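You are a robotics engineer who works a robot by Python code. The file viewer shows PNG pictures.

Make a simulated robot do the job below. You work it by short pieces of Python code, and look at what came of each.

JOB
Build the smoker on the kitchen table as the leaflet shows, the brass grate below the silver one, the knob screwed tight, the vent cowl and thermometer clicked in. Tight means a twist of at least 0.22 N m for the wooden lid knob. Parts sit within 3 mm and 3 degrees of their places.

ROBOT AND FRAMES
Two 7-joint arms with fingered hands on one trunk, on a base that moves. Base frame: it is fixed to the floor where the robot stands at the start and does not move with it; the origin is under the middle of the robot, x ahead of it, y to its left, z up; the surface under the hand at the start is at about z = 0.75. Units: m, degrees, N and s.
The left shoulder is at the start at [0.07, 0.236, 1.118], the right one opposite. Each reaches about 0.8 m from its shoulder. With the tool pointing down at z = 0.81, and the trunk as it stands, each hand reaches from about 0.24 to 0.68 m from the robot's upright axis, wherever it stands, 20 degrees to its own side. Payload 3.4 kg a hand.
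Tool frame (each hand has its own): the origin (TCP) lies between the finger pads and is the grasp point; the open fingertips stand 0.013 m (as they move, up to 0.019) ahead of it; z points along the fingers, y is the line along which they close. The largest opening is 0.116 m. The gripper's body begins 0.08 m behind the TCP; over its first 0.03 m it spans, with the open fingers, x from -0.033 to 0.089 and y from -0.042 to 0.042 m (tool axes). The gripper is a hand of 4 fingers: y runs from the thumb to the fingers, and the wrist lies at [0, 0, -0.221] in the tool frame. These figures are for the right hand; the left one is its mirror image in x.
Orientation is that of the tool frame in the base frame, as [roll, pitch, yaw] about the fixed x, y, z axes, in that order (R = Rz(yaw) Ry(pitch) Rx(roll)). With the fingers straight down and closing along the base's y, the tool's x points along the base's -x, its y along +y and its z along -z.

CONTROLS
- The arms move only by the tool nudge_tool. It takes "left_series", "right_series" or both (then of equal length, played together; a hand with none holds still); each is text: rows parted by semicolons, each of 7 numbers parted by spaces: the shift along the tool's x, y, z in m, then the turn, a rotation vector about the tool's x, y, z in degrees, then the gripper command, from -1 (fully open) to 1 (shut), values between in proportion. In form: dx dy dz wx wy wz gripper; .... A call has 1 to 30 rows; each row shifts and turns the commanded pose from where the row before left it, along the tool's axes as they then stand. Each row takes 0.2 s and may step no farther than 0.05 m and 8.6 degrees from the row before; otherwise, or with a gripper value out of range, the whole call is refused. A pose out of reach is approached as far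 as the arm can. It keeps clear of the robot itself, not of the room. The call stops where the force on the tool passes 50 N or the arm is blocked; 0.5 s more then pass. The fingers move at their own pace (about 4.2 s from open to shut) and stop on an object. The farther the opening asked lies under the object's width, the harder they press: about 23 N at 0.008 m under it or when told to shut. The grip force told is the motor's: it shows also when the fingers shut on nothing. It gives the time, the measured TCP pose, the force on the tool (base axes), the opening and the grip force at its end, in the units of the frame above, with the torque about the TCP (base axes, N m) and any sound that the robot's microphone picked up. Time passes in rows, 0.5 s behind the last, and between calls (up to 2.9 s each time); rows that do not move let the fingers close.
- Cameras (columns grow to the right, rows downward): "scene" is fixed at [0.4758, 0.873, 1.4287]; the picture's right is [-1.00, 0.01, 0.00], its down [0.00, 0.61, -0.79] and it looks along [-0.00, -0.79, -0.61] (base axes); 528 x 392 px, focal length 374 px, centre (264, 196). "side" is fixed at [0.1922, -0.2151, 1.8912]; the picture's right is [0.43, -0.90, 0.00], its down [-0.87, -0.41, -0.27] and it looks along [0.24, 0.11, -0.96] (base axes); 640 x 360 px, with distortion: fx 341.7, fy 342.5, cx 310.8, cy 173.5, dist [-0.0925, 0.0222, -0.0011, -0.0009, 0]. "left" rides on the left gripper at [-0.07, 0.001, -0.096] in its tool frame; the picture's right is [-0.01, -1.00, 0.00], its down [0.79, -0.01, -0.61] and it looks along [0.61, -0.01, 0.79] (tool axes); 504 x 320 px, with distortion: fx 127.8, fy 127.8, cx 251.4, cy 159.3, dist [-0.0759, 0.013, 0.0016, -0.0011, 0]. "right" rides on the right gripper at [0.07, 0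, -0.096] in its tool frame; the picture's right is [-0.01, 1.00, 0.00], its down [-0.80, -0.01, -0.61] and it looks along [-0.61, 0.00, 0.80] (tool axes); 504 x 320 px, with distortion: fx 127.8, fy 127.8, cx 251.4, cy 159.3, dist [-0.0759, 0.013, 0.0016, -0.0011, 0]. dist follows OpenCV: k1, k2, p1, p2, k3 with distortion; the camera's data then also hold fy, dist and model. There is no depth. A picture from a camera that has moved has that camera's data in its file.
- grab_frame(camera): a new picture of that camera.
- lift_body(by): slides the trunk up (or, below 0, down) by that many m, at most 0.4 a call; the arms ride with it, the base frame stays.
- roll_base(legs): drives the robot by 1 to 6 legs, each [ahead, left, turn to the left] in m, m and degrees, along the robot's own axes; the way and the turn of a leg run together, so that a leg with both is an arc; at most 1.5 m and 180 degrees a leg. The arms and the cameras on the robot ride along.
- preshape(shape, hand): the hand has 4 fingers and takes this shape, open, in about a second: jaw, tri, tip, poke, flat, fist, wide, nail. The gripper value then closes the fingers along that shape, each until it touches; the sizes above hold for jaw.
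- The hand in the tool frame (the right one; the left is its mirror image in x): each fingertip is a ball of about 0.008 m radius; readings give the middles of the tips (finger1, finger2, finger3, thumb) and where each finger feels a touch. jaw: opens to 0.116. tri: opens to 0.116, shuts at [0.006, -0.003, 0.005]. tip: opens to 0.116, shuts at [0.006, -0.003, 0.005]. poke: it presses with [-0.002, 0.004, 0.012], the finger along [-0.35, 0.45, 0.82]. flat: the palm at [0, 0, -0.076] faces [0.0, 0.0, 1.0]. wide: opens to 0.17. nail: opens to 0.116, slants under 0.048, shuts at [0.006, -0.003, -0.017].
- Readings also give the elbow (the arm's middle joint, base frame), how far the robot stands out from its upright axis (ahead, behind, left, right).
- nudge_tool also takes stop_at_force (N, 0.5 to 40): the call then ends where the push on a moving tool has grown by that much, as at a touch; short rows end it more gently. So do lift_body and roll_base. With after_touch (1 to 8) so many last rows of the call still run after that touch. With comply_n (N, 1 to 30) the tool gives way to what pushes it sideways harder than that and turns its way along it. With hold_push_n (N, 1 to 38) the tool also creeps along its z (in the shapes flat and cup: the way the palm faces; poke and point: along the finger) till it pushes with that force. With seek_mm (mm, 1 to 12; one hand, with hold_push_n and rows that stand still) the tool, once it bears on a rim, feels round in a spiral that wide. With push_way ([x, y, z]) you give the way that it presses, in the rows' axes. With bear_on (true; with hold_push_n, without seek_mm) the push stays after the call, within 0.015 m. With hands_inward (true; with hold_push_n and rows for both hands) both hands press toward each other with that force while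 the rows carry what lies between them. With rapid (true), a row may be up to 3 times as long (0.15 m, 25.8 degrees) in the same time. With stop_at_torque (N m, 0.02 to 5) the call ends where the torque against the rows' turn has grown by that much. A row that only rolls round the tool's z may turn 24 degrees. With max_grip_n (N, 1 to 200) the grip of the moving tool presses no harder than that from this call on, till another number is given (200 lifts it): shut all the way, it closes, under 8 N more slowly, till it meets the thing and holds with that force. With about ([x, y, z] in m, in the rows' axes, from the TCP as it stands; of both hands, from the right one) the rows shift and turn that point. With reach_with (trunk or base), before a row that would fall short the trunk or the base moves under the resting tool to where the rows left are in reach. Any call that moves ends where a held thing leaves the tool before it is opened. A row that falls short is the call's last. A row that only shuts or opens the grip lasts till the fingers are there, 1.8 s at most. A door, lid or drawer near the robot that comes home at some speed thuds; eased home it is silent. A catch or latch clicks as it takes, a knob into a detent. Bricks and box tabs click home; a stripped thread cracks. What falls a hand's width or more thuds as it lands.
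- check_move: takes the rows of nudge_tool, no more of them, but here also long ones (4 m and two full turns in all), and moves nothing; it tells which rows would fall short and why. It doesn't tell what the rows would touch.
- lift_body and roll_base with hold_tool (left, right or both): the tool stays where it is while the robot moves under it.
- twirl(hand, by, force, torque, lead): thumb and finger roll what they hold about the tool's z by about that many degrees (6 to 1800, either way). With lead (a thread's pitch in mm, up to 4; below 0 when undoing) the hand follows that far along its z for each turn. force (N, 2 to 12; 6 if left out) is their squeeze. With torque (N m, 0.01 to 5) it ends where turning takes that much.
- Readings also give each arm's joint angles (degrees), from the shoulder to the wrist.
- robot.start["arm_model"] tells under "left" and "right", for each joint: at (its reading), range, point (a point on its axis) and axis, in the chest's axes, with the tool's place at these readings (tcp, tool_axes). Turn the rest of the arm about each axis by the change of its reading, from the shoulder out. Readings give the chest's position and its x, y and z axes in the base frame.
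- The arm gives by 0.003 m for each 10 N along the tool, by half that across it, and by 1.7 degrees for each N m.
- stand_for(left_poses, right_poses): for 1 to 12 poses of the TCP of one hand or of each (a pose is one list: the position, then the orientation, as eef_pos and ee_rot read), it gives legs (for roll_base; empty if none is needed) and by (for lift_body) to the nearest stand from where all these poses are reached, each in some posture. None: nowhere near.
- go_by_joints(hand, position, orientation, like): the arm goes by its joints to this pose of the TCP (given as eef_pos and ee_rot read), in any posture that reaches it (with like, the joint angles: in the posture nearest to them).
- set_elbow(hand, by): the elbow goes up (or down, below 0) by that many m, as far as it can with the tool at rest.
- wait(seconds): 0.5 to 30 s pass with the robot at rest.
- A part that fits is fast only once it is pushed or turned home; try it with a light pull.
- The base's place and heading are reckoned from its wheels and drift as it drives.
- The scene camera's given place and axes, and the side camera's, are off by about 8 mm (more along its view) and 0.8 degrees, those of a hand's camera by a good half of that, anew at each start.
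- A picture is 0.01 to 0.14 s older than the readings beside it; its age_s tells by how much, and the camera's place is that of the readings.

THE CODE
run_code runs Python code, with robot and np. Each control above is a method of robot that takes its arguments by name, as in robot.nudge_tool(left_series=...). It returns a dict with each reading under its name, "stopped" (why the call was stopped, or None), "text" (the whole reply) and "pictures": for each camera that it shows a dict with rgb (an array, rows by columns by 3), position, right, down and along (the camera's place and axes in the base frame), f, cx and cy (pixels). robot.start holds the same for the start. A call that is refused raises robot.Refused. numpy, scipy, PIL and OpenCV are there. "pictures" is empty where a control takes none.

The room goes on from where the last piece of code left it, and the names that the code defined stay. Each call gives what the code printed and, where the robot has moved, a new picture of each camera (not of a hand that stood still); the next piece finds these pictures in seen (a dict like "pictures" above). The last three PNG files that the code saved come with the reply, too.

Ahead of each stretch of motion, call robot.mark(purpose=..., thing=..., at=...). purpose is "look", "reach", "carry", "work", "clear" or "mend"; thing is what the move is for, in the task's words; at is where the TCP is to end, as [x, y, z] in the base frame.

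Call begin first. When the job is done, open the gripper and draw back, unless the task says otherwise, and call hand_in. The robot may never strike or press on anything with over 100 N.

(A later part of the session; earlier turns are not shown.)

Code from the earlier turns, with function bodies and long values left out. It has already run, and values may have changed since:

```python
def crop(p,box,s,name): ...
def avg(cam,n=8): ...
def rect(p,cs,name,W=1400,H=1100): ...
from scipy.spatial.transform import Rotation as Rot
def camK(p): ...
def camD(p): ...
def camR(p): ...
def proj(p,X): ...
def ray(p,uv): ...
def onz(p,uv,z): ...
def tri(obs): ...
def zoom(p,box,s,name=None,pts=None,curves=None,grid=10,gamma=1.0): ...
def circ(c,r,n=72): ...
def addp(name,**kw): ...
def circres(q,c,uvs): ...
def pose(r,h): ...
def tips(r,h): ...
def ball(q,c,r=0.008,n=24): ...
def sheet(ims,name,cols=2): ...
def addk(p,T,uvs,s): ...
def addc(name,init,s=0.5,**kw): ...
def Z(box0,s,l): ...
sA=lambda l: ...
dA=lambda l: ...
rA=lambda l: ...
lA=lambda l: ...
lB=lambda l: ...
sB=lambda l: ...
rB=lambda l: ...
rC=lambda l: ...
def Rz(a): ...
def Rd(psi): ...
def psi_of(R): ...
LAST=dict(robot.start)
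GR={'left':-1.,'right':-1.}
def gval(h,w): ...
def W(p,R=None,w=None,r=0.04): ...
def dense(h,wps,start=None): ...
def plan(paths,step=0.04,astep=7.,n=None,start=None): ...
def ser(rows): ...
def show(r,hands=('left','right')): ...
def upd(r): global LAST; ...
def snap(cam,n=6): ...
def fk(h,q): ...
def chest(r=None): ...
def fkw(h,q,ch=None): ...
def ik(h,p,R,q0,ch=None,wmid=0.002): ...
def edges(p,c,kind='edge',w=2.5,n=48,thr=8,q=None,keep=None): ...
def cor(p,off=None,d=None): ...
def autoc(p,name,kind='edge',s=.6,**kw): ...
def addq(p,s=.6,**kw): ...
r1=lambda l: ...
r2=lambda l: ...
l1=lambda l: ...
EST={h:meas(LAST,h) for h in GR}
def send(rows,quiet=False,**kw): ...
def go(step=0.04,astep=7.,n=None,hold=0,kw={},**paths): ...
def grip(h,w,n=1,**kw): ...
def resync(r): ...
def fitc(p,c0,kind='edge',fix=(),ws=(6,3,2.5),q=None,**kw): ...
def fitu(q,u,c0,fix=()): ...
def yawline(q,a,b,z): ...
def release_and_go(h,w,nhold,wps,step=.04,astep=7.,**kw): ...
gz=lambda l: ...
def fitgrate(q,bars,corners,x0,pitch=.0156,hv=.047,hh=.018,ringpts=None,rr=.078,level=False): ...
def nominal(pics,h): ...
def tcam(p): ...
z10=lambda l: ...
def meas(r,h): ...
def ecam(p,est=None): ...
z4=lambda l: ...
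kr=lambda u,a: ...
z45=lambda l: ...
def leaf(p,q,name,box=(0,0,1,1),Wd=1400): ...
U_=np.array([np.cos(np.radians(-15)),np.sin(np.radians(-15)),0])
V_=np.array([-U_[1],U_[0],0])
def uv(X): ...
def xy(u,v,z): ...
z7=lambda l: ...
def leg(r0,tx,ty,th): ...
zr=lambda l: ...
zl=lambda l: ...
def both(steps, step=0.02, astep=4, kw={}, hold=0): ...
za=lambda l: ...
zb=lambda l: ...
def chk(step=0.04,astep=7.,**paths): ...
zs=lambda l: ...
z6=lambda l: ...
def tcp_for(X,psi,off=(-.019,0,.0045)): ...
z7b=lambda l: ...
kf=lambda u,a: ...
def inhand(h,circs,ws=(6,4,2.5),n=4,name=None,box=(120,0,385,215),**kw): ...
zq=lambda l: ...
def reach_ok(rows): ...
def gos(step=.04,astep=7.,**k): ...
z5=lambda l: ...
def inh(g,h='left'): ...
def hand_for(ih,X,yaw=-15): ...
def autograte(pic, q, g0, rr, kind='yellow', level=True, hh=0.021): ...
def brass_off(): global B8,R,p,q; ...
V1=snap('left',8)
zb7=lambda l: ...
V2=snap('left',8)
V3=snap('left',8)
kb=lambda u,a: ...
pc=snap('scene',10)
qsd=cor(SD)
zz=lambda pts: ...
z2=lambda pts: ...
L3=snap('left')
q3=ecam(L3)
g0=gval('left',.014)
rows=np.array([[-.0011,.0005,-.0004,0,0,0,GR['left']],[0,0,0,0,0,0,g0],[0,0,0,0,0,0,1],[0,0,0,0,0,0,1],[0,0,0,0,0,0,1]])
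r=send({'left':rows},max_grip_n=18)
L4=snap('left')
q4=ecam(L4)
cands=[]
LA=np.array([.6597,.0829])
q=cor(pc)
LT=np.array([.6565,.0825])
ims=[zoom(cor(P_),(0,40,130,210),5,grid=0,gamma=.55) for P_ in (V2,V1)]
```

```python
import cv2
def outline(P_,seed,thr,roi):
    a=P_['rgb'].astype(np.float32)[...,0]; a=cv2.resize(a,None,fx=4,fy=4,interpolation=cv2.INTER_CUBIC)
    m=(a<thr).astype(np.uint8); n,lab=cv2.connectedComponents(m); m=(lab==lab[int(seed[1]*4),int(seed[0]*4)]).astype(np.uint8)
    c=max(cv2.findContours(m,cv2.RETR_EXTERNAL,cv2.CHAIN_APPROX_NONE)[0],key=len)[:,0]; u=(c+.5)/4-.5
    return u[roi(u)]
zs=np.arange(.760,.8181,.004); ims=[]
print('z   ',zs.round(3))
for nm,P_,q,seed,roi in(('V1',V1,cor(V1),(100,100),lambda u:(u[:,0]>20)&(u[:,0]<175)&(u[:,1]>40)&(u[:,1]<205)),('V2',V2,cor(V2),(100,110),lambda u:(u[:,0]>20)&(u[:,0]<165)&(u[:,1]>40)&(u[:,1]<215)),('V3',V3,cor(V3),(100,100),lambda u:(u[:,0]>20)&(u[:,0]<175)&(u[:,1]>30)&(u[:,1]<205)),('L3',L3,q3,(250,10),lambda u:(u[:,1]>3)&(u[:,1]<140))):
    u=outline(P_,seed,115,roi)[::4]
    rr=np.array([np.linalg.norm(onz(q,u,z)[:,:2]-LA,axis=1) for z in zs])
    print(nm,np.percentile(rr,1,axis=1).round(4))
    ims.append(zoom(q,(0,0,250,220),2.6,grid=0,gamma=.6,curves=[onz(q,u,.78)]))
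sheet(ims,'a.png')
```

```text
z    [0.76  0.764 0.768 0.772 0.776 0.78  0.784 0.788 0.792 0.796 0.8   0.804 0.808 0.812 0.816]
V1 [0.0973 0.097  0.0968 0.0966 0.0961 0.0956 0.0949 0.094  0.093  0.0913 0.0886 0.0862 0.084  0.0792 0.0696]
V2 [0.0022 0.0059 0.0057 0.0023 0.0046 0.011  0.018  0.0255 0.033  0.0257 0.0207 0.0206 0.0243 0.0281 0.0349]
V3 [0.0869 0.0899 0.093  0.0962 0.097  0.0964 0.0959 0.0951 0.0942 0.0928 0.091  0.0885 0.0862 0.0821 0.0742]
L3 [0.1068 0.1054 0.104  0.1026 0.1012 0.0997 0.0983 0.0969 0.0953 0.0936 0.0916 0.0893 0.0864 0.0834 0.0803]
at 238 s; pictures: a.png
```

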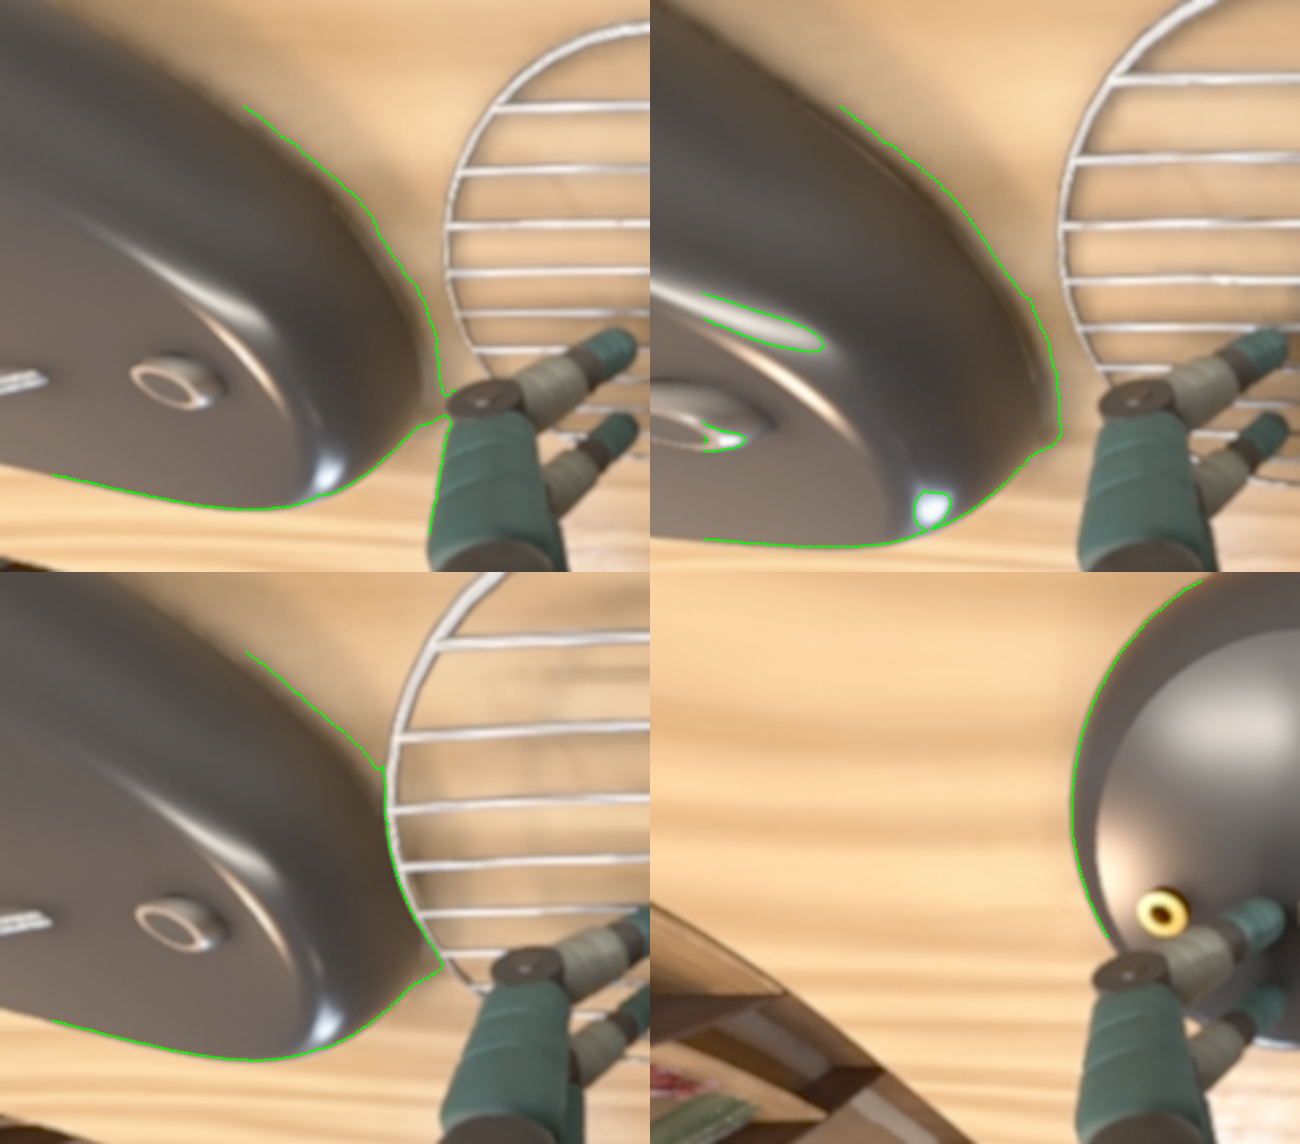

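```python
zt=.816
c,u,m=fitc(L4,[.669,.079,zt,.075],fix=(2,),q=q4,ws=(5,3,1.5),keep=lambda u,a:u[1]<115,thr=4); print(c,m,len(u))
a,b=onz(q4,z2([(123,230),(1296,234)]),zt+.006); print((a+b)/2,np.linalg.norm(a-b),np.degrees(np.arctan2(*(a-b)[[1,0]]))-90)
LC=np.r_[((a+b)/2+c[:3])[:2]/2,0]; print(LC,uv(LC))
def CH(u_,v_,hd,z=1.251): return (xy(u_,v_,z)+Rz(hd)@[.002,0,0],Rz(hd))
ql0=np.array(LAST['left_joint angles']); qr0=np.array(LAST['right_joint angles'])
BA3=np.r_[.3915,-.396,0]
for nm,ch,C_,z in(('pick',CH(.16,.23,-30.4),LC,.779),('pick',CH(.16,.26,-30.4),LC,.779),('lift',CH(.16,.23,-30.4),LC,1.05),('place',CH(.07,-.125,-30.4),BA3,1.05),('place',CH(.07,-.125,-30.4),BA3,1.02)):
    for h,s,q0 in(('left',1,[75,30,-90,90,-90,70,60]),('right',-1,[75,30,-90,90,-90,70,60])):
        for d in(.116,.135):
            qq,e=ik(h,C_+s*d*V_+[0,0,z],Rd(75),np.array(q0,float),ch); print(nm,h,d,qq.round(0),round(e,2),'elbow',np.round(uv(fkw(h,qq,ch)[2][3]),3),fkw(h,qq,ch)[2][3][2].round(3))
```

```text
[0.6681 0.0787 0.816  0.0752] 0.09337799248318242 22
[0.6683 0.0788 0.822 ] 0.10542373484112615 -14.845987251292712
[0.6682 0.0787 0.    ] [[0.6251 0.249  0.    ]]
pick left 0.116 [  53.   54.  -89.   97. -117.   65.   65.] 0.0 elbow [[0.486 0.598 1.14 ]] 1.14
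pick left 0.135 [  51.   57.  -87.   98. -117.   64.   62.] 0.0 elbow [[0.478 0.61  1.143]] 1.143
pick right 0.116 [  62.   -2.  -97.   51. -109.   68.   44.] 0.01 elbow [[ 0.405 -0.04   1.121]] 1.121
pick right 0.135 [  62.    1.  -98.   54. -109.   68.   43.] 0.01 elbow [[ 0.403 -0.056  1.122]] 1.122
pick left 0.116 [  55.   49.  -91.   95. -117.   66.   68.] 0.0 elbow [[0.499 0.607 1.136]] 1.136
pick left 0.135 [  54.   52.  -90.   97. -117.   65.   66.] 0.0 elbow [[0.491 0.621 1.138]] 1.138
pick right 0.116 [  63.    3.  -98.   55. -109.   68.   43.] 0.01 elbow [[ 0.402 -0.035  1.123]] 1.123
pick right 0.135 [  63.    6.  -98.   57. -108.   68.   41.] 0.0 elbow [[ 0.399 -0.049  1.124]] 1.124
lift left 0.116 [ 99.  66. -96. 119. -86.  90.  68.] 0.01 elbow [[0.484 0.635 1.269]] 1.269
lift left 0.135 [ 97.  70. -95. 120. -87.  91.  65.] 0.01 elbow [[0.471 0.647 1.264]] 1.264
lift right 0.116 [ 101.    7. -101.   78.  -77.   83.   54.] 0.0 elbow [[ 0.423 -0.093  1.302]] 1.302
lift right 0.135 [ 102.   11. -102.   80.  -77.   83.   52.] 0.0 elbow [[ 0.418 -0.108  1.302]] 1.302
place left 0.116 [ 105.   31. -103.  110.  -79.   81.   92.] 0.0 elbow [[0.463 0.137 1.311]] 1.311
place left 0.135 [ 105.   36. -102.  114.  -80.   82.   91.] 0.0 elbow [[0.46  0.156 1.308]] 1.308
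place right 0.116 [ 102.   42. -102.  102.  -82.   85.   43.] 0.0 elbow [[ 0.241 -0.584  1.294]] 1.294
place right 0.135 [ 102.   45. -101.  102.  -82.   86.   41.] 0.0 elbow [[ 0.232 -0.591  1.291]] 1.291
place left 0.116 [ 100.   32. -103.  111.  -84.   80.   93.] 0.0 elbow [[0.467 0.136 1.29 ]] 1.29
place left 0.135 [ 100.   36. -103.  114.  -85.   81.   92.] 0.0 elbow [[0.464 0.155 1.287]] 1.287
place right 0.116 [  97.   42. -101.  102.  -86.   83.   44.] 0.0 elbow [[ 0.243 -0.585  1.275]] 1.275
place right 0.135 [  97.   45. -100.  102.  -86.   84.   41.] 0.0 elbow [[ 0.234 -0.592  1.273]] 1.273
at 238 s; pictures: none, as the robot has not moved
```

```python
p,R=EST['left']
TL=LC+.131*V_+[0,0,.865]
robot.mark(purpose='mend',thing='lid',at=list(LC+.116*V_+[0,0,.779]))
r=gos(left=[W(p+[-.003,.001,.032],-15,.07,r=.015),W(TL,75,.07)],astep=8)
x,y,hd=LAST['robot x, y, heading']
d=Rz(-hd)@(xy(.16,.24,0)-[x,y,0]); print(d)
robot.mark(purpose='reach',thing='lid',at=list(LC-.116*V_+[0,0,.779]))
r=resync(robot.roll_base(legs=[[float(d[0]),float(d[1]),0]],hold_tool='left'))
print(r['robot x, y, heading'],r['chest position'])
```

```text
miss mm left [-0.5  0.5  0.3]
t 241.1 stopped: None
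  left [0.7021 0.2061 0.8653] psi 75.2 z [-0.004 -0.002 -1.   ] F [-0.1, -0.5, 0.1] T [0.0, -0.04, 0.0] w 0.068 gf 0.1 q [64.9, 70.3, -91.0, 43.5, -77.0, 67.2, -13.9]
   left joints allow a turn about the tool's z of : [150.0, -180.0]
[0.0015 0.3883 0.    ]
t 249.8 stopped: None
  left [0.7045 0.2128 0.8652] psi 75.1 z [-0.001  0.002 -1.   ] F [0.1, -0.2, 0.1] T [-0.01, 0.01, 0.0] w 0.068 gf 0.1 q [70.8, 62.1, -97.8, 110.8, -108.1, 70.4, 67.8]
  right [ 0.5376 -0.2309  1.0896] psi 165.2 z [ 0.     0.002 -1.   ] F [-0.1, 0.6, -0.3] T [-0.01, -0.02, -0.01] w 0.021 gf 0.1 q [87.8, 48.3, -76.7, 98.6, -89.9, 101.7, -55.2]
[0.2231, 0.1953, -30.5] [0.2251, 0.1966, 1.2529]
at 250 s; pictures: scene, right, left, side
```

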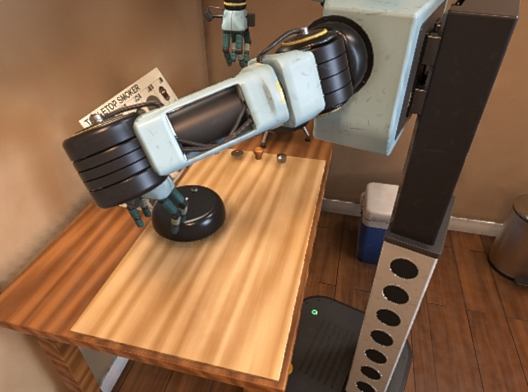

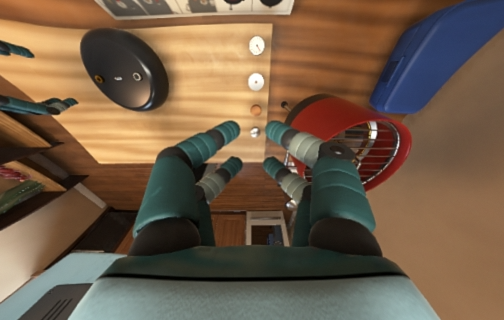

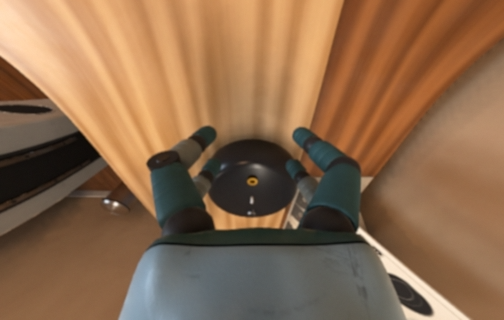

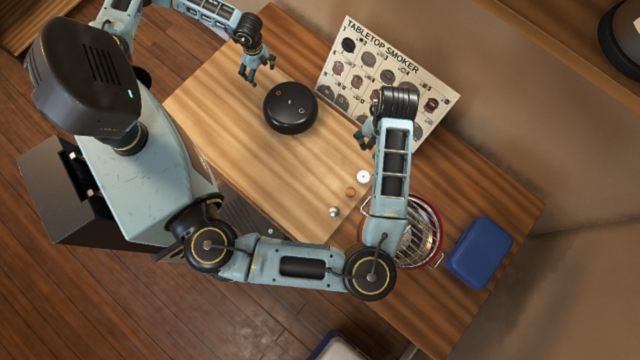

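```python
L5=snap('left'); q5=ecam(L5); R5=snap('right',10); qr5=ecam(R5)
zoom(q5,(190,125,320,230),9,'a.png',grid=0,gamma=.7,curves=[circ([*LC[:2],.816],.075,60),circ([*LC[:2],.767],.098,60)],pts=[LC+s*.0525*V_+[0,0,.822] for s in(1,-1)])
zoom(qr5,(60,0,320,150),5.5,'b.png',grid=0,gamma=.8,curves=[circ([*LC[:2],.816],.075,60),circ([*LC[:2],.767],.098,60)],pts=[LC+s*.0525*V_+[0,0,.822] for s in(1,-1)])
zoom(qr5,(225,25,290,145),9,'c.png',grid=0)
```

```text
at 250 s; pictures: a.png, b.png, c.png
```

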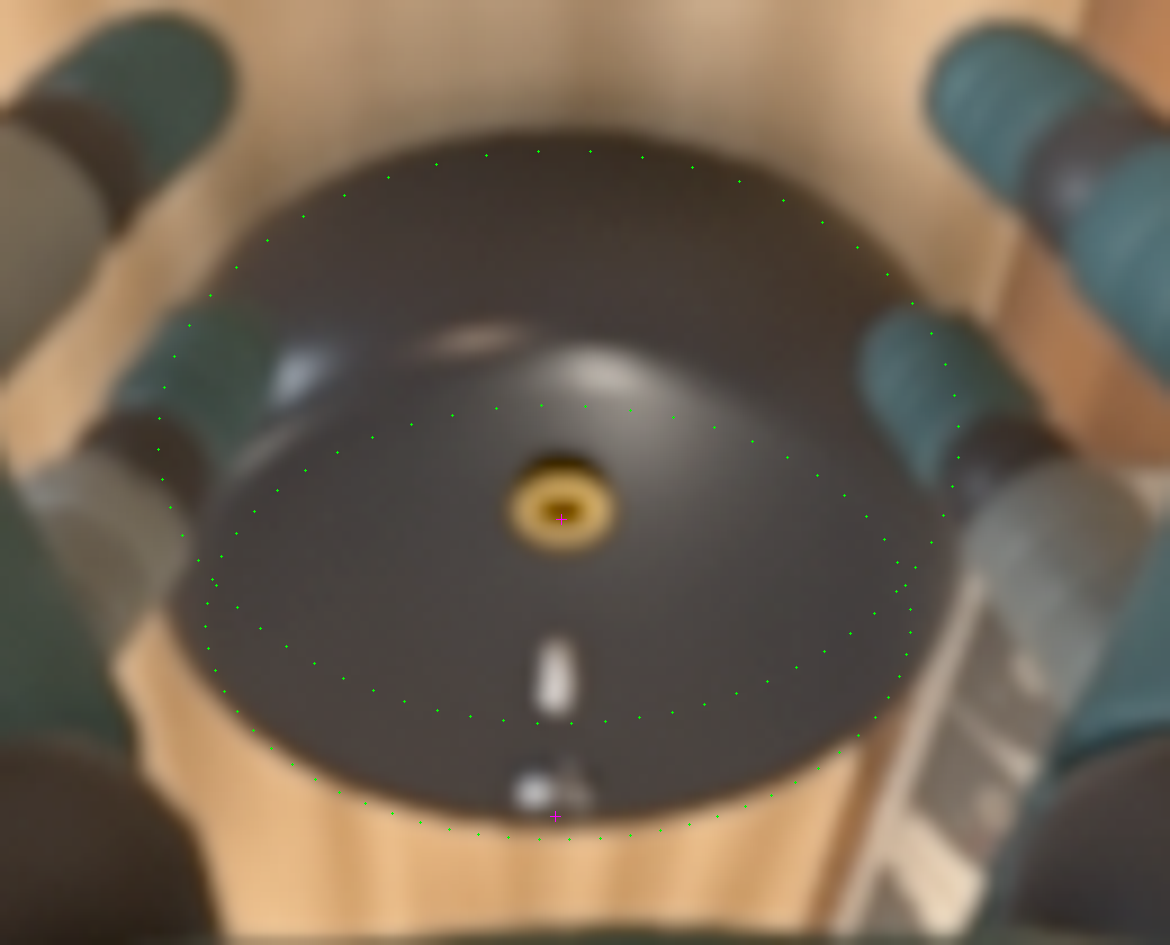

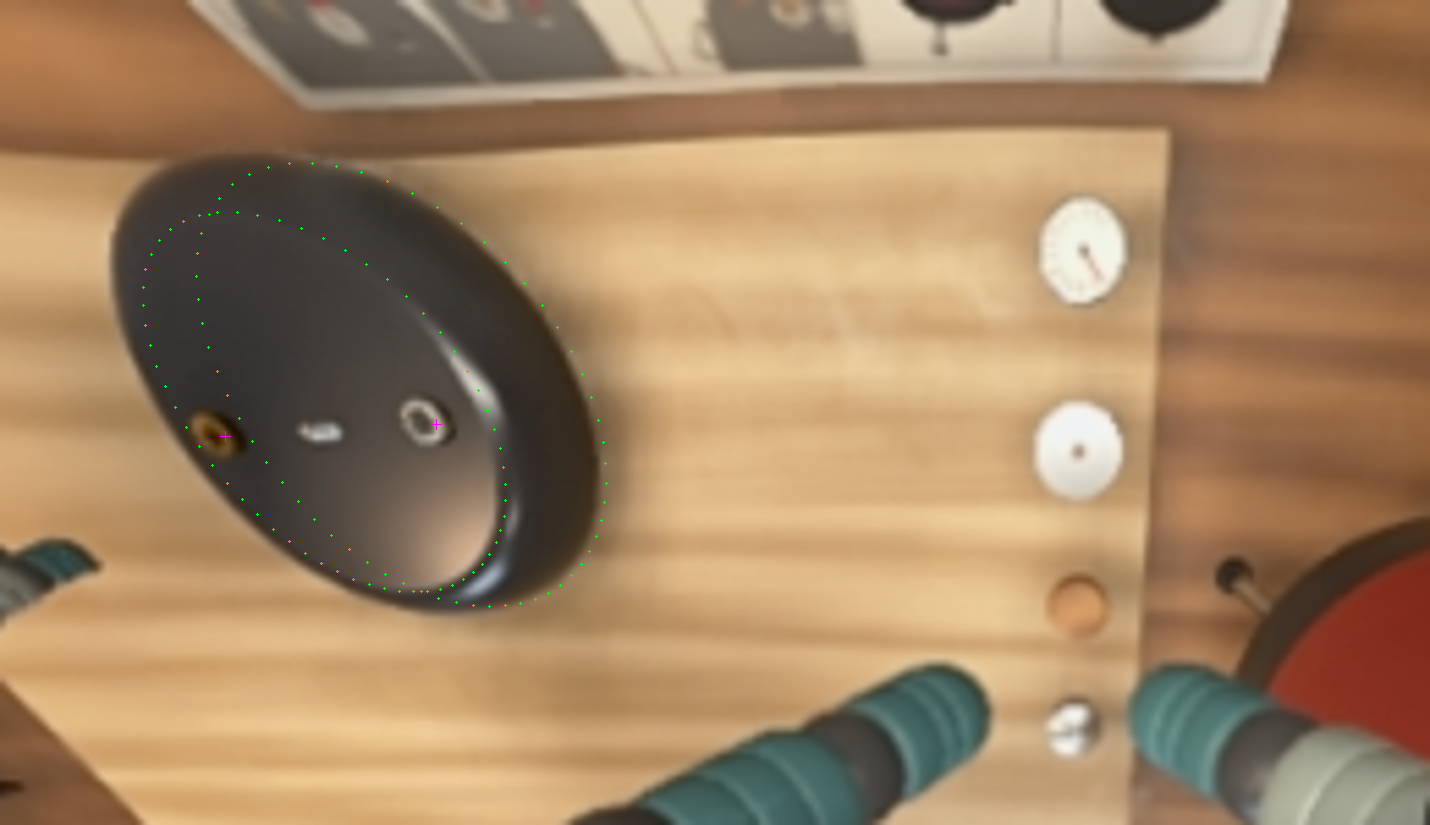

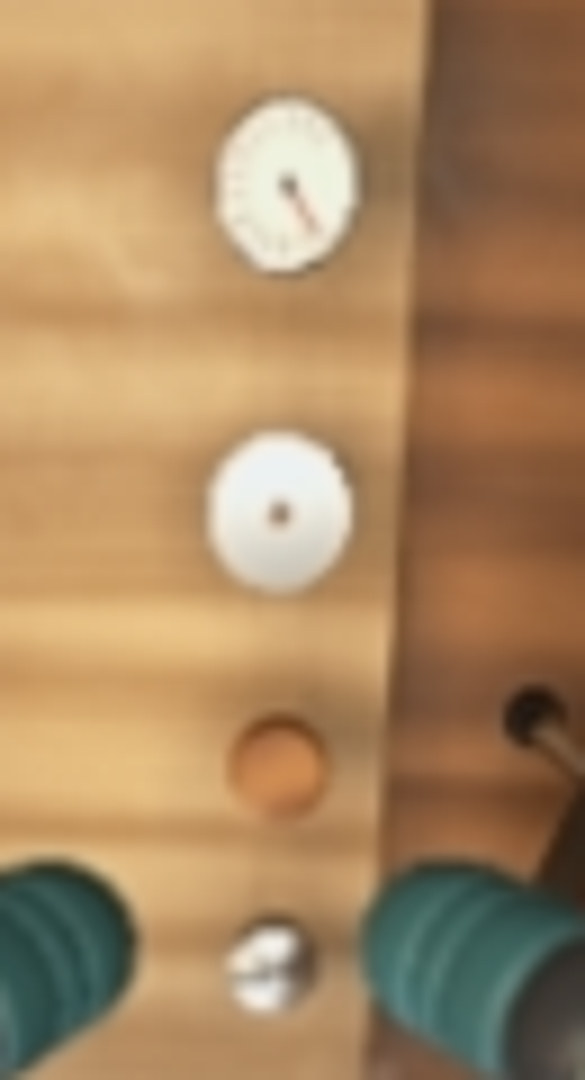

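```python
za=lambda pts:Z((190,125),9,pts); zb=lambda pts:Z((60,0),5.5,pts)
g=np.ravel(onz(q5,za([(562,511)]),.822)); s=np.ravel(onz(q5,za([(555,655)]),.816)); s2=np.ravel(onz(q5,za([(555,705)]),.829))
print('left',uv(g-.0525*V_),uv(s),uv(s2))
e=za([(560,128),(430,146),(310,196),(230,262),(690,146),(800,192),(880,258)]); fitu(q5,e,[*LC[:2],.767,.098],fix=(2,3)); 
g,v=onz(qr5,zb([(211,435),(422,422)]),.822); print('right',uv((g+v)/2),np.linalg.norm(g-v),np.degrees(np.arctan2(*(g-v)[[1,0]]))-90)
print(uv(LC),uv(EST['left'][0]),uv(EST['right'][0]))
zc=lambda pts:Z((225,25),9,pts)
zs_=lambda pts:Z((320,140),12,pts)
for nm,a,b,z in(('dial',(288,185),(719,190),.81),('washer',(280,512),(521,438),.77),('knob',(279,772),(366,622),.7905),('cowl',(272,968),(172,858),.775)):
    print(nm,uv(onz(qr5,zc([a]),z)),uv(onz(qsd,zs_([b]),z)))
a,b=onz(qr5,zc([(288,185),(320,236)]),.81); print('needle',np.degrees(np.arctan2(*(b-a)[[1,0]])))
```

```text
left [[0.6251 0.2512 0.822 ]] [[0.6243 0.2526 0.816 ]] [[0.6244 0.2536 0.829 ]]
  fit [0.6691 0.0826 0.767  0.098 ] rms px 0.46
right [[0.6262 0.2555 0.822 ]] 0.10491870939560709 -14.750657362511376
[[0.6251 0.249  0.    ]] [[0.6253 0.3887 0.8654]] [[ 0.5789 -0.084   1.0894]]
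dial [[ 0.679  -0.0955  0.81  ]] [[ 0.6712 -0.104   0.81  ]]
washer [[ 0.6005 -0.0958  0.77  ]] [[ 0.5925 -0.1036  0.77  ]]
knob [[ 0.525  -0.0961  0.7905]] [[ 0.5181 -0.104   0.7905]]
cowl [[ 0.4455 -0.0952  0.775 ]] [[ 0.4368 -0.1038  0.775 ]]
needle -156.61368812999802
at 250 s; pictures: none, as the robot has not moved
```

```python
LC=xy(.625,.253,0)
TL=LC+.126*V_+[0,0,.7795]; TR=LC-.126*V_+[0,0,.7795]
r=gos(left=[W(TL,75,.07)],right=[W(TR+[0,0,.09]-.012*V_,75,.07,r=.06),W(TR,75)],astep=8)
L6=snap('left'); q6=ecam(L6); R6=snap('right'); qr6=ecam(R6)
kw=dict(grid=0,gamma=.7,curves=[circ([*LC[:2],.816],.075,60),circ([*LC[:2],.767],.098,60)],pts=[LC+s*.0525*V_+[0,0,.822] for s in(1,-1)])
zoom(q6,(150,110,360,250),6,'a.png',**kw); zoom(qr6,(150,110,360,260),6,'b.png',**kw)
print(r['left_fingertips'],r['right_fingertips'])
```

```text
miss mm left [ 1.9  0.3 -1. ]
  miss mm right [ 0.3 -1.1  1.8]
t 253.5 stopped: None
  left [0.7038 0.2047 0.7789] psi 75.1 z [-0.001  0.002 -1.   ] F [0.1, 0.6, -0.4] T [0.01, 0.01, 0.0] w 0.068 gf 0.0 q [61.9, 53.3, -100.4, 98.0, -113.9, 60.9, 68.1]
  right [ 0.6363 -0.0404  0.7819] psi 74.8 z [-0.004 -0.001 -1.   ] F [-0.1, 1.4, 0.3] T [-0.02, 0.01, 0.0] w 0.0693 gf 0.1 q [59.1, 3.8, -90.9, 57.7, -115.6, 71.6, 43.4]
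   left joints allow a turn about the tool's z of : [240.0, -110.0]
   right joints allow a turn about the tool's z of : [140.0, -210.0]
[[-0.0193, 0.0421, 0.0043], [0.0193, 0.0424, 0.0046], [0.0196, -0.043, 0.0037], [-0.0193, -0.0427, 0.0041]] [[0.0192, 0.0428, 0.0035], [-0.0191, 0.0424, 0.0041], [-0.0197, -0.0434, 0.0042], [0.018, -0.0429, 0.0034]]
at 254 s; pictures: scene, right, left, side, a.png, b.png
```

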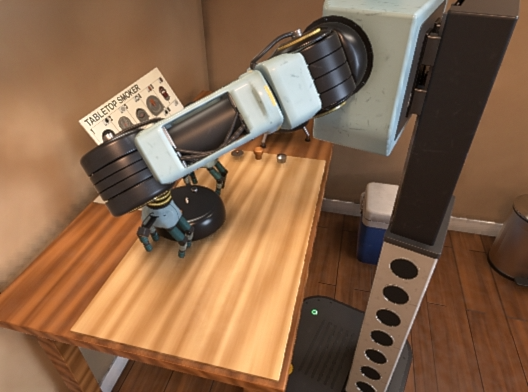

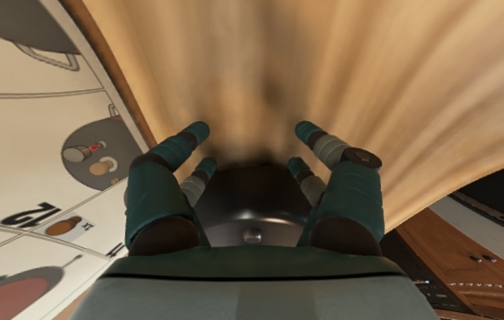

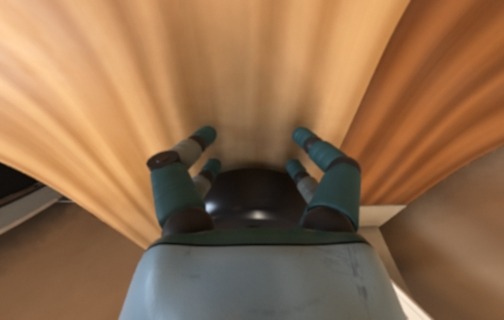

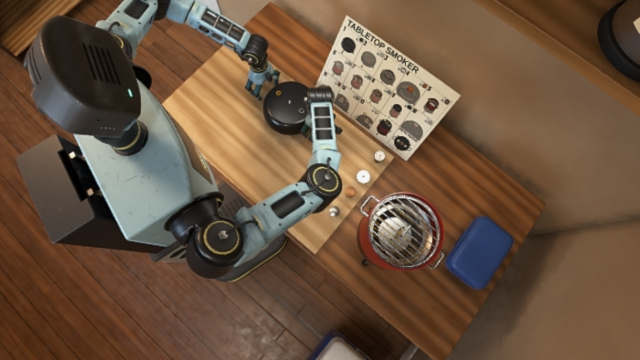

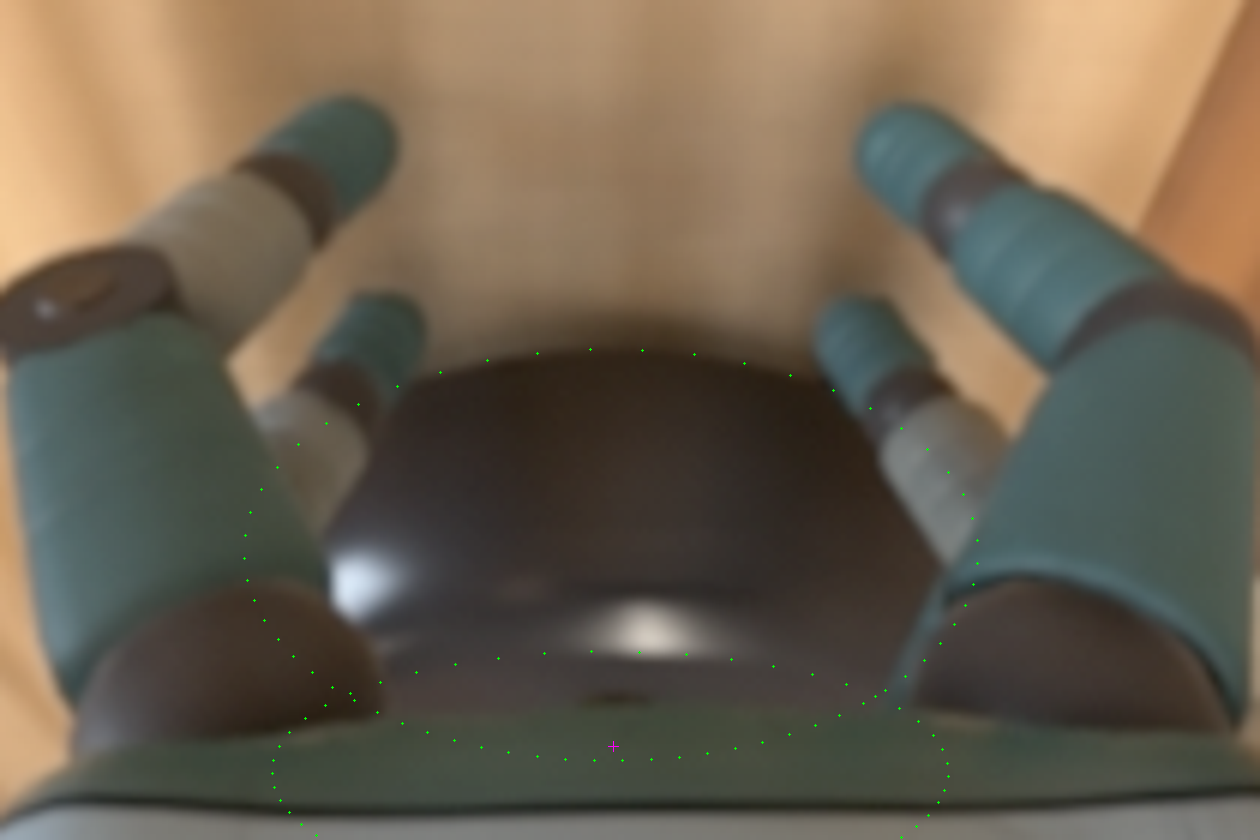

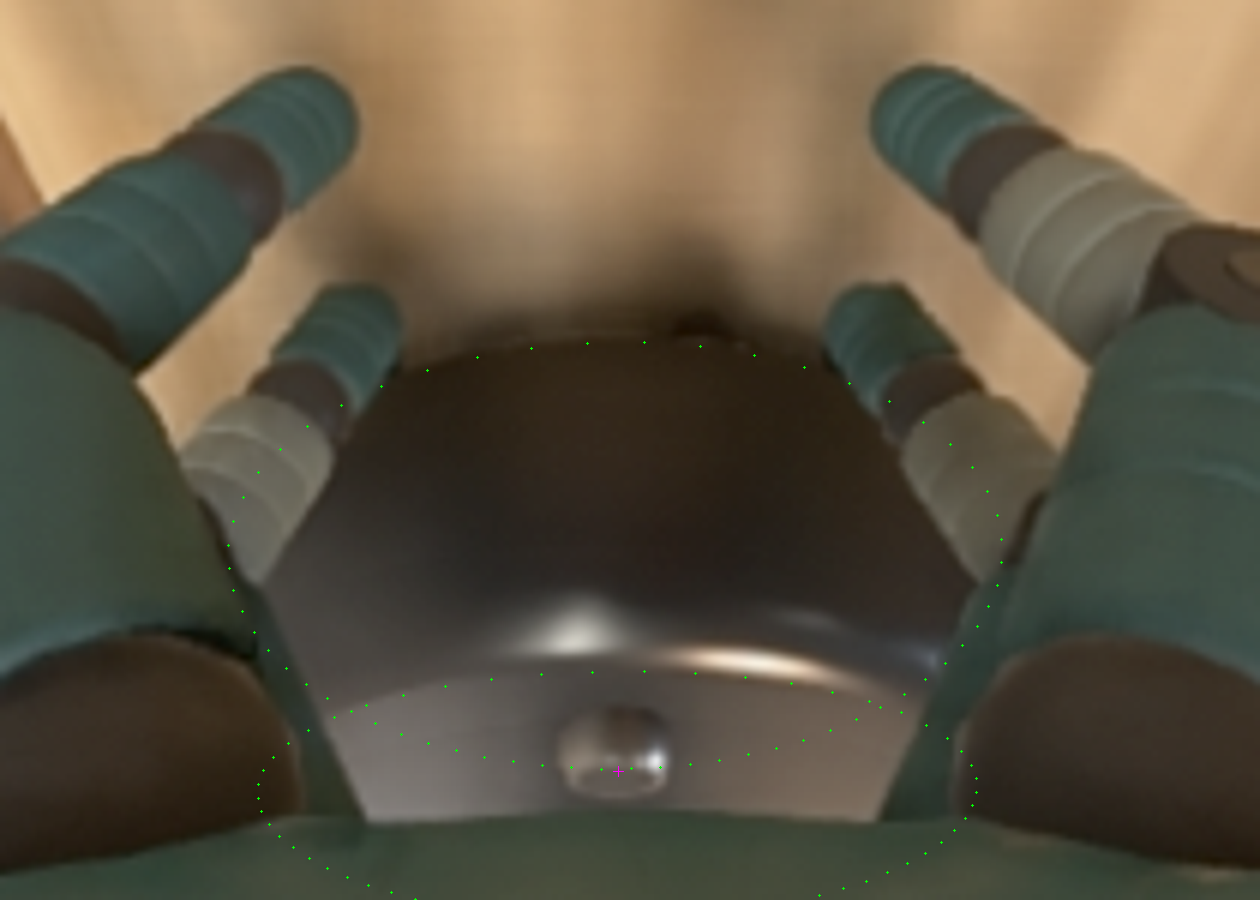

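```python
zoom(qr6,(0,60,150,300),5,grid=0).rotate(-90,expand=True).save('c.png')
TL=LC+.1175*V_+[0,0,.7795]; TR=LC-.1175*V_+[0,0,.779]
r=go(step=.006,left=[W(TL-.0005*U_,75)],right=[W(TR,75)])
def still(n): return {h:np.tile(np.r_[np.zeros(6),GR[h]],(n,1)) for h in('left','right')}
r=send(still(8),hands_inward=True,hold_push_n=10)
print(r['left_fingertips'],r['right_fingertips']); print(uv(EST['left'][0]),uv(EST['right'][0]))
print(r['text'][:600])
```

```text
miss mm left [ 0.4 -0.3 -0.5]
  miss mm right [0.3 0.6 0.2]
t 254.8 stopped: None
  left [0.6994 0.1954 0.7787] psi 75.1 z [-0.001  0.002 -1.   ] F [0.4, 0.1, -0.7] T [-0.04, 0.03, -0.02] w 0.068 gf 0.0 q [61.8, 51.9, -100.2, 97.7, -114.2, 61.4, 69.1]
  right [ 0.6389 -0.0304  0.779 ] psi 74.9 z [-0.002 -0.001 -1.   ] F [0.0, 0.4, 0.0] T [0.01, 0.0, 0.0] w 0.0693 gf 0.0 q [58.8, 2.3, -91.2, 56.8, -115.9, 71.5, 44.1]
   left joints allow a turn about the tool's z of : [250.0, -110.0]
   right joints allow a turn about the tool's z of : [140.0, -210.0]
  miss mm left [-1.5 -4.3  0.2]
  miss mm right [ 0.6  4.  -0.7]
t 256.8 stopped: None
  left [0.6983 0.1924 0.7793] psi 75.3 z [-0.002  0.006 -1.   ] F [1.3, 9.1, 2.4] T [-0.02, 0.02, 0.05] w 0.0695 gf 0.1 q [61.8, 51.0, -100.0, 97.4, -114.4, 62.1, 69.8]
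  right [ 0.6384 -0.0263  0.7787] psi 74.4 z [-0.004 -0.008 -1.   ] F [-2.6, -10.9, 2.4] T [-0.03, 0.08, -0.13] w 0.0697 gf 0.1 q [58.7, 1.3, -91.3, 55.9, -116.1, 71.7, 44.6]
   left_mean force : [1.94, 6.99, 1.02]
   left_touch : [None, [0.0243, 0.0411, 0.0054], [0.0242, -0.0413, 0.0065], None]
   right_mean force : [-2.09, -8.26, 0.95]
   right_touch : [None, [-0.0233, 0.0406, 0.0061], [-0.0246, -0.0415, 0.0051], None]
   left joints allow a turn about the tool's z of : [250.0, -110.0]
   right joints allow a turn about the tool's z of : [140.0, -220.0]
[[-0.0193, 0.0421, 0.0043], [0.0195, 0.0437, 0.0051], [0.0181, -0.0428, 0.0044], [-0.0193, -0.0427, 0.0041]] [[0.0192, 0.0428, 0.0035], [-0.0186, 0.0423, 0.0048], [-0.0189, -0.0447, 0.0047], [0.018, -0.0429, 0.0034]]
[[0.6243 0.3659 0.7795]] [[0.6246 0.1397 0.7784]]
clock: 256.8
left_eef_pos: [0.6983, 0.1924, 0.7793]
left_ee_rot: [179.8, 0.3, -104.7]
left_ft_force: [1.3, 9.1, 2.4]
left_mean force: [1.94, 6.99, 1.02]
left_ft_torque: [-0.02, 0.02, 0.05]
left_grip_width: 0.0695
left_finger_force: 0.1
left_shape: jaw
left_fingertips: [[-0.0193, 0.0421, 0.0043], [0.0195, 0.0437, 0.0051], [0.0181, -0.0428, 0.0044], [-0.0193, -0.0427, 0.0041]]
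left_touch: [-, [0.0243, 0.0411, 0.0054], [0.0242, -0.0413, 0.0065], -]
left_joint angles: [61.8, 51.0, -100.0, 97.4, -114.4, 62.1, 69.8]
left_elbow: [0.6459, 0.4481, 1.1556]
right_eef_pos: [0.6384, -0.0263, 0.7787]
right_
at 257 s; pictures: scene, right, left, side, c.png
```

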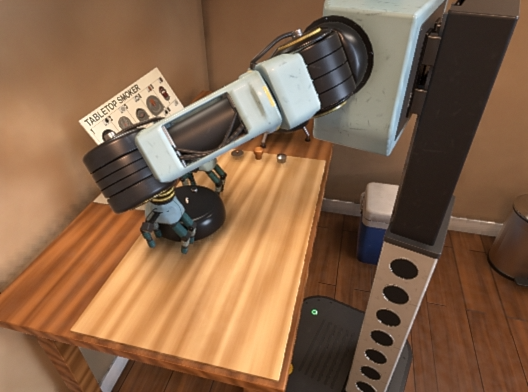

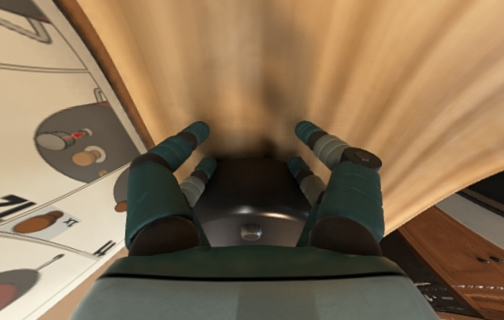

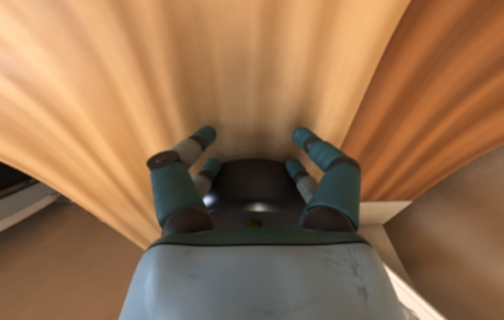

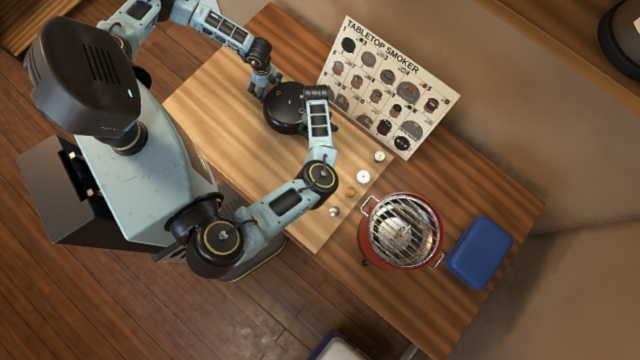

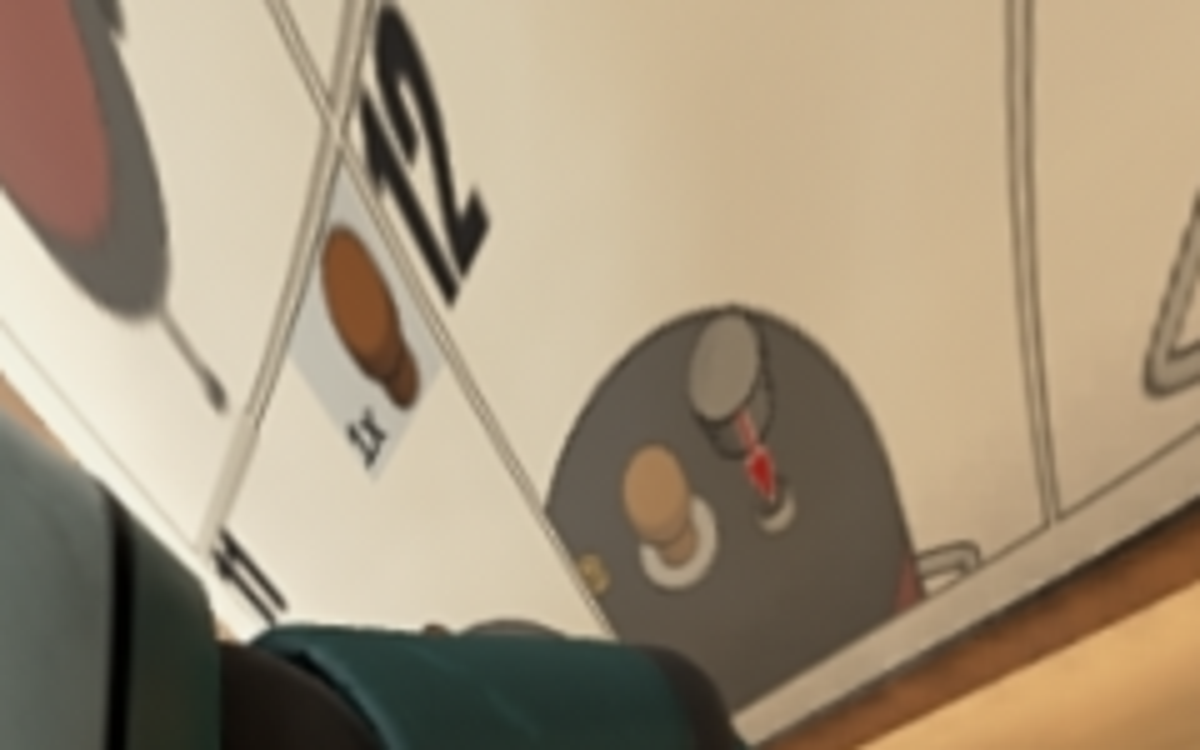

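```python
L7=snap('left'); q7=ecam(L7); R7=snap('right',10); qr7=ecam(R7); E7={h:EST[h] for h in EST}
def carry(d,step=.02,F=12,yaw=0,hold=0,**kw):
    d=np.array(d,float); tot=max(np.linalg.norm(d)/step,abs(yaw)/2.); N=1
    prof=lambda N:np.minimum(1,np.minimum((np.arange(N)+1)/3.,(N-np.arange(N))/4.))
    while prof(N).sum()<tot: N+=1
    s=np.cumsum(prof(N)); s/=s[-1]; mid=(EST['left'][0]+EST['right'][0])/2; rows={}
    for h in('left','right'):
        p0,R0=EST[h]; p,R=p0,R0; o=[]
        for t in s:
            P=mid+t*d+Rz(t*yaw)@(p0-mid); Q=Rz(t*yaw)@R0
            o.append(np.r_[R.T@(P-p),np.degrees(Rot.from_matrix(R.T@Q).as_rotvec()),GR[h]]); p,R=P,Q
        rows[h]=np.array(o+[np.r_[np.zeros(6),GR[h]]]*hold)
    return send(rows,hands_inward=True,hold_push_n=F,**kw)
robot.mark(purpose='carry',thing='lid',at=list(BA3+.113*V_+[0,0,1.021]))
r=carry([0,0,.02],step=.006,hold=3)
L8=snap('left'); R8=snap('right')
sheet([zoom(x,(180,140,330,260),4.5,grid=10,gamma=.6) for x in(L7,R7,L8,R8)],'a.png')
```

```text
miss mm left [ 0.3 -2.9 -1.6]
  miss mm right [ 1.5  2.8 -1.1]
t 259.3 stopped: None
  left [0.6992 0.1893 0.7976] psi 75.2 z [ 0.001  0.009 -1.   ] F [2.5, 11.0, -2.0] T [0.13, -0.03, -0.07] w 0.0701 gf 0.0 q [63.4, 52.2, -99.1, 100.4, -113.8, 64.8, 70.6]
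  right [ 0.6402 -0.0237  0.7975] psi 74.5 z [-0.003 -0.01  -1.   ] F [-3.0, -11.8, -2.4] T [-0.11, 0.04, 0.02] w 0.0697 gf 0.1 q [60.4, 2.6, -90.8, 60.0, -115.8, 74.2, 46.5]
   left_mean force : [2.67, 10.5, -1.9]
   left_touch : [None, [0.0231, 0.0415, 0.0056], [0.0245, -0.0423, 0.0054], None]
   right_mean force : [-2.39, -10.54, -2.07]
   right_touch : [None, [-0.0246, 0.0409, 0.0053], [-0.0248, -0.0418, 0.0052], None]
   left joints allow a turn about the tool's z of : [250.0, -110.0]
   right joints allow a turn about the tool's z of : [130.0, -220.0]
at 259 s; pictures: scene, right, left, side, a.png
```

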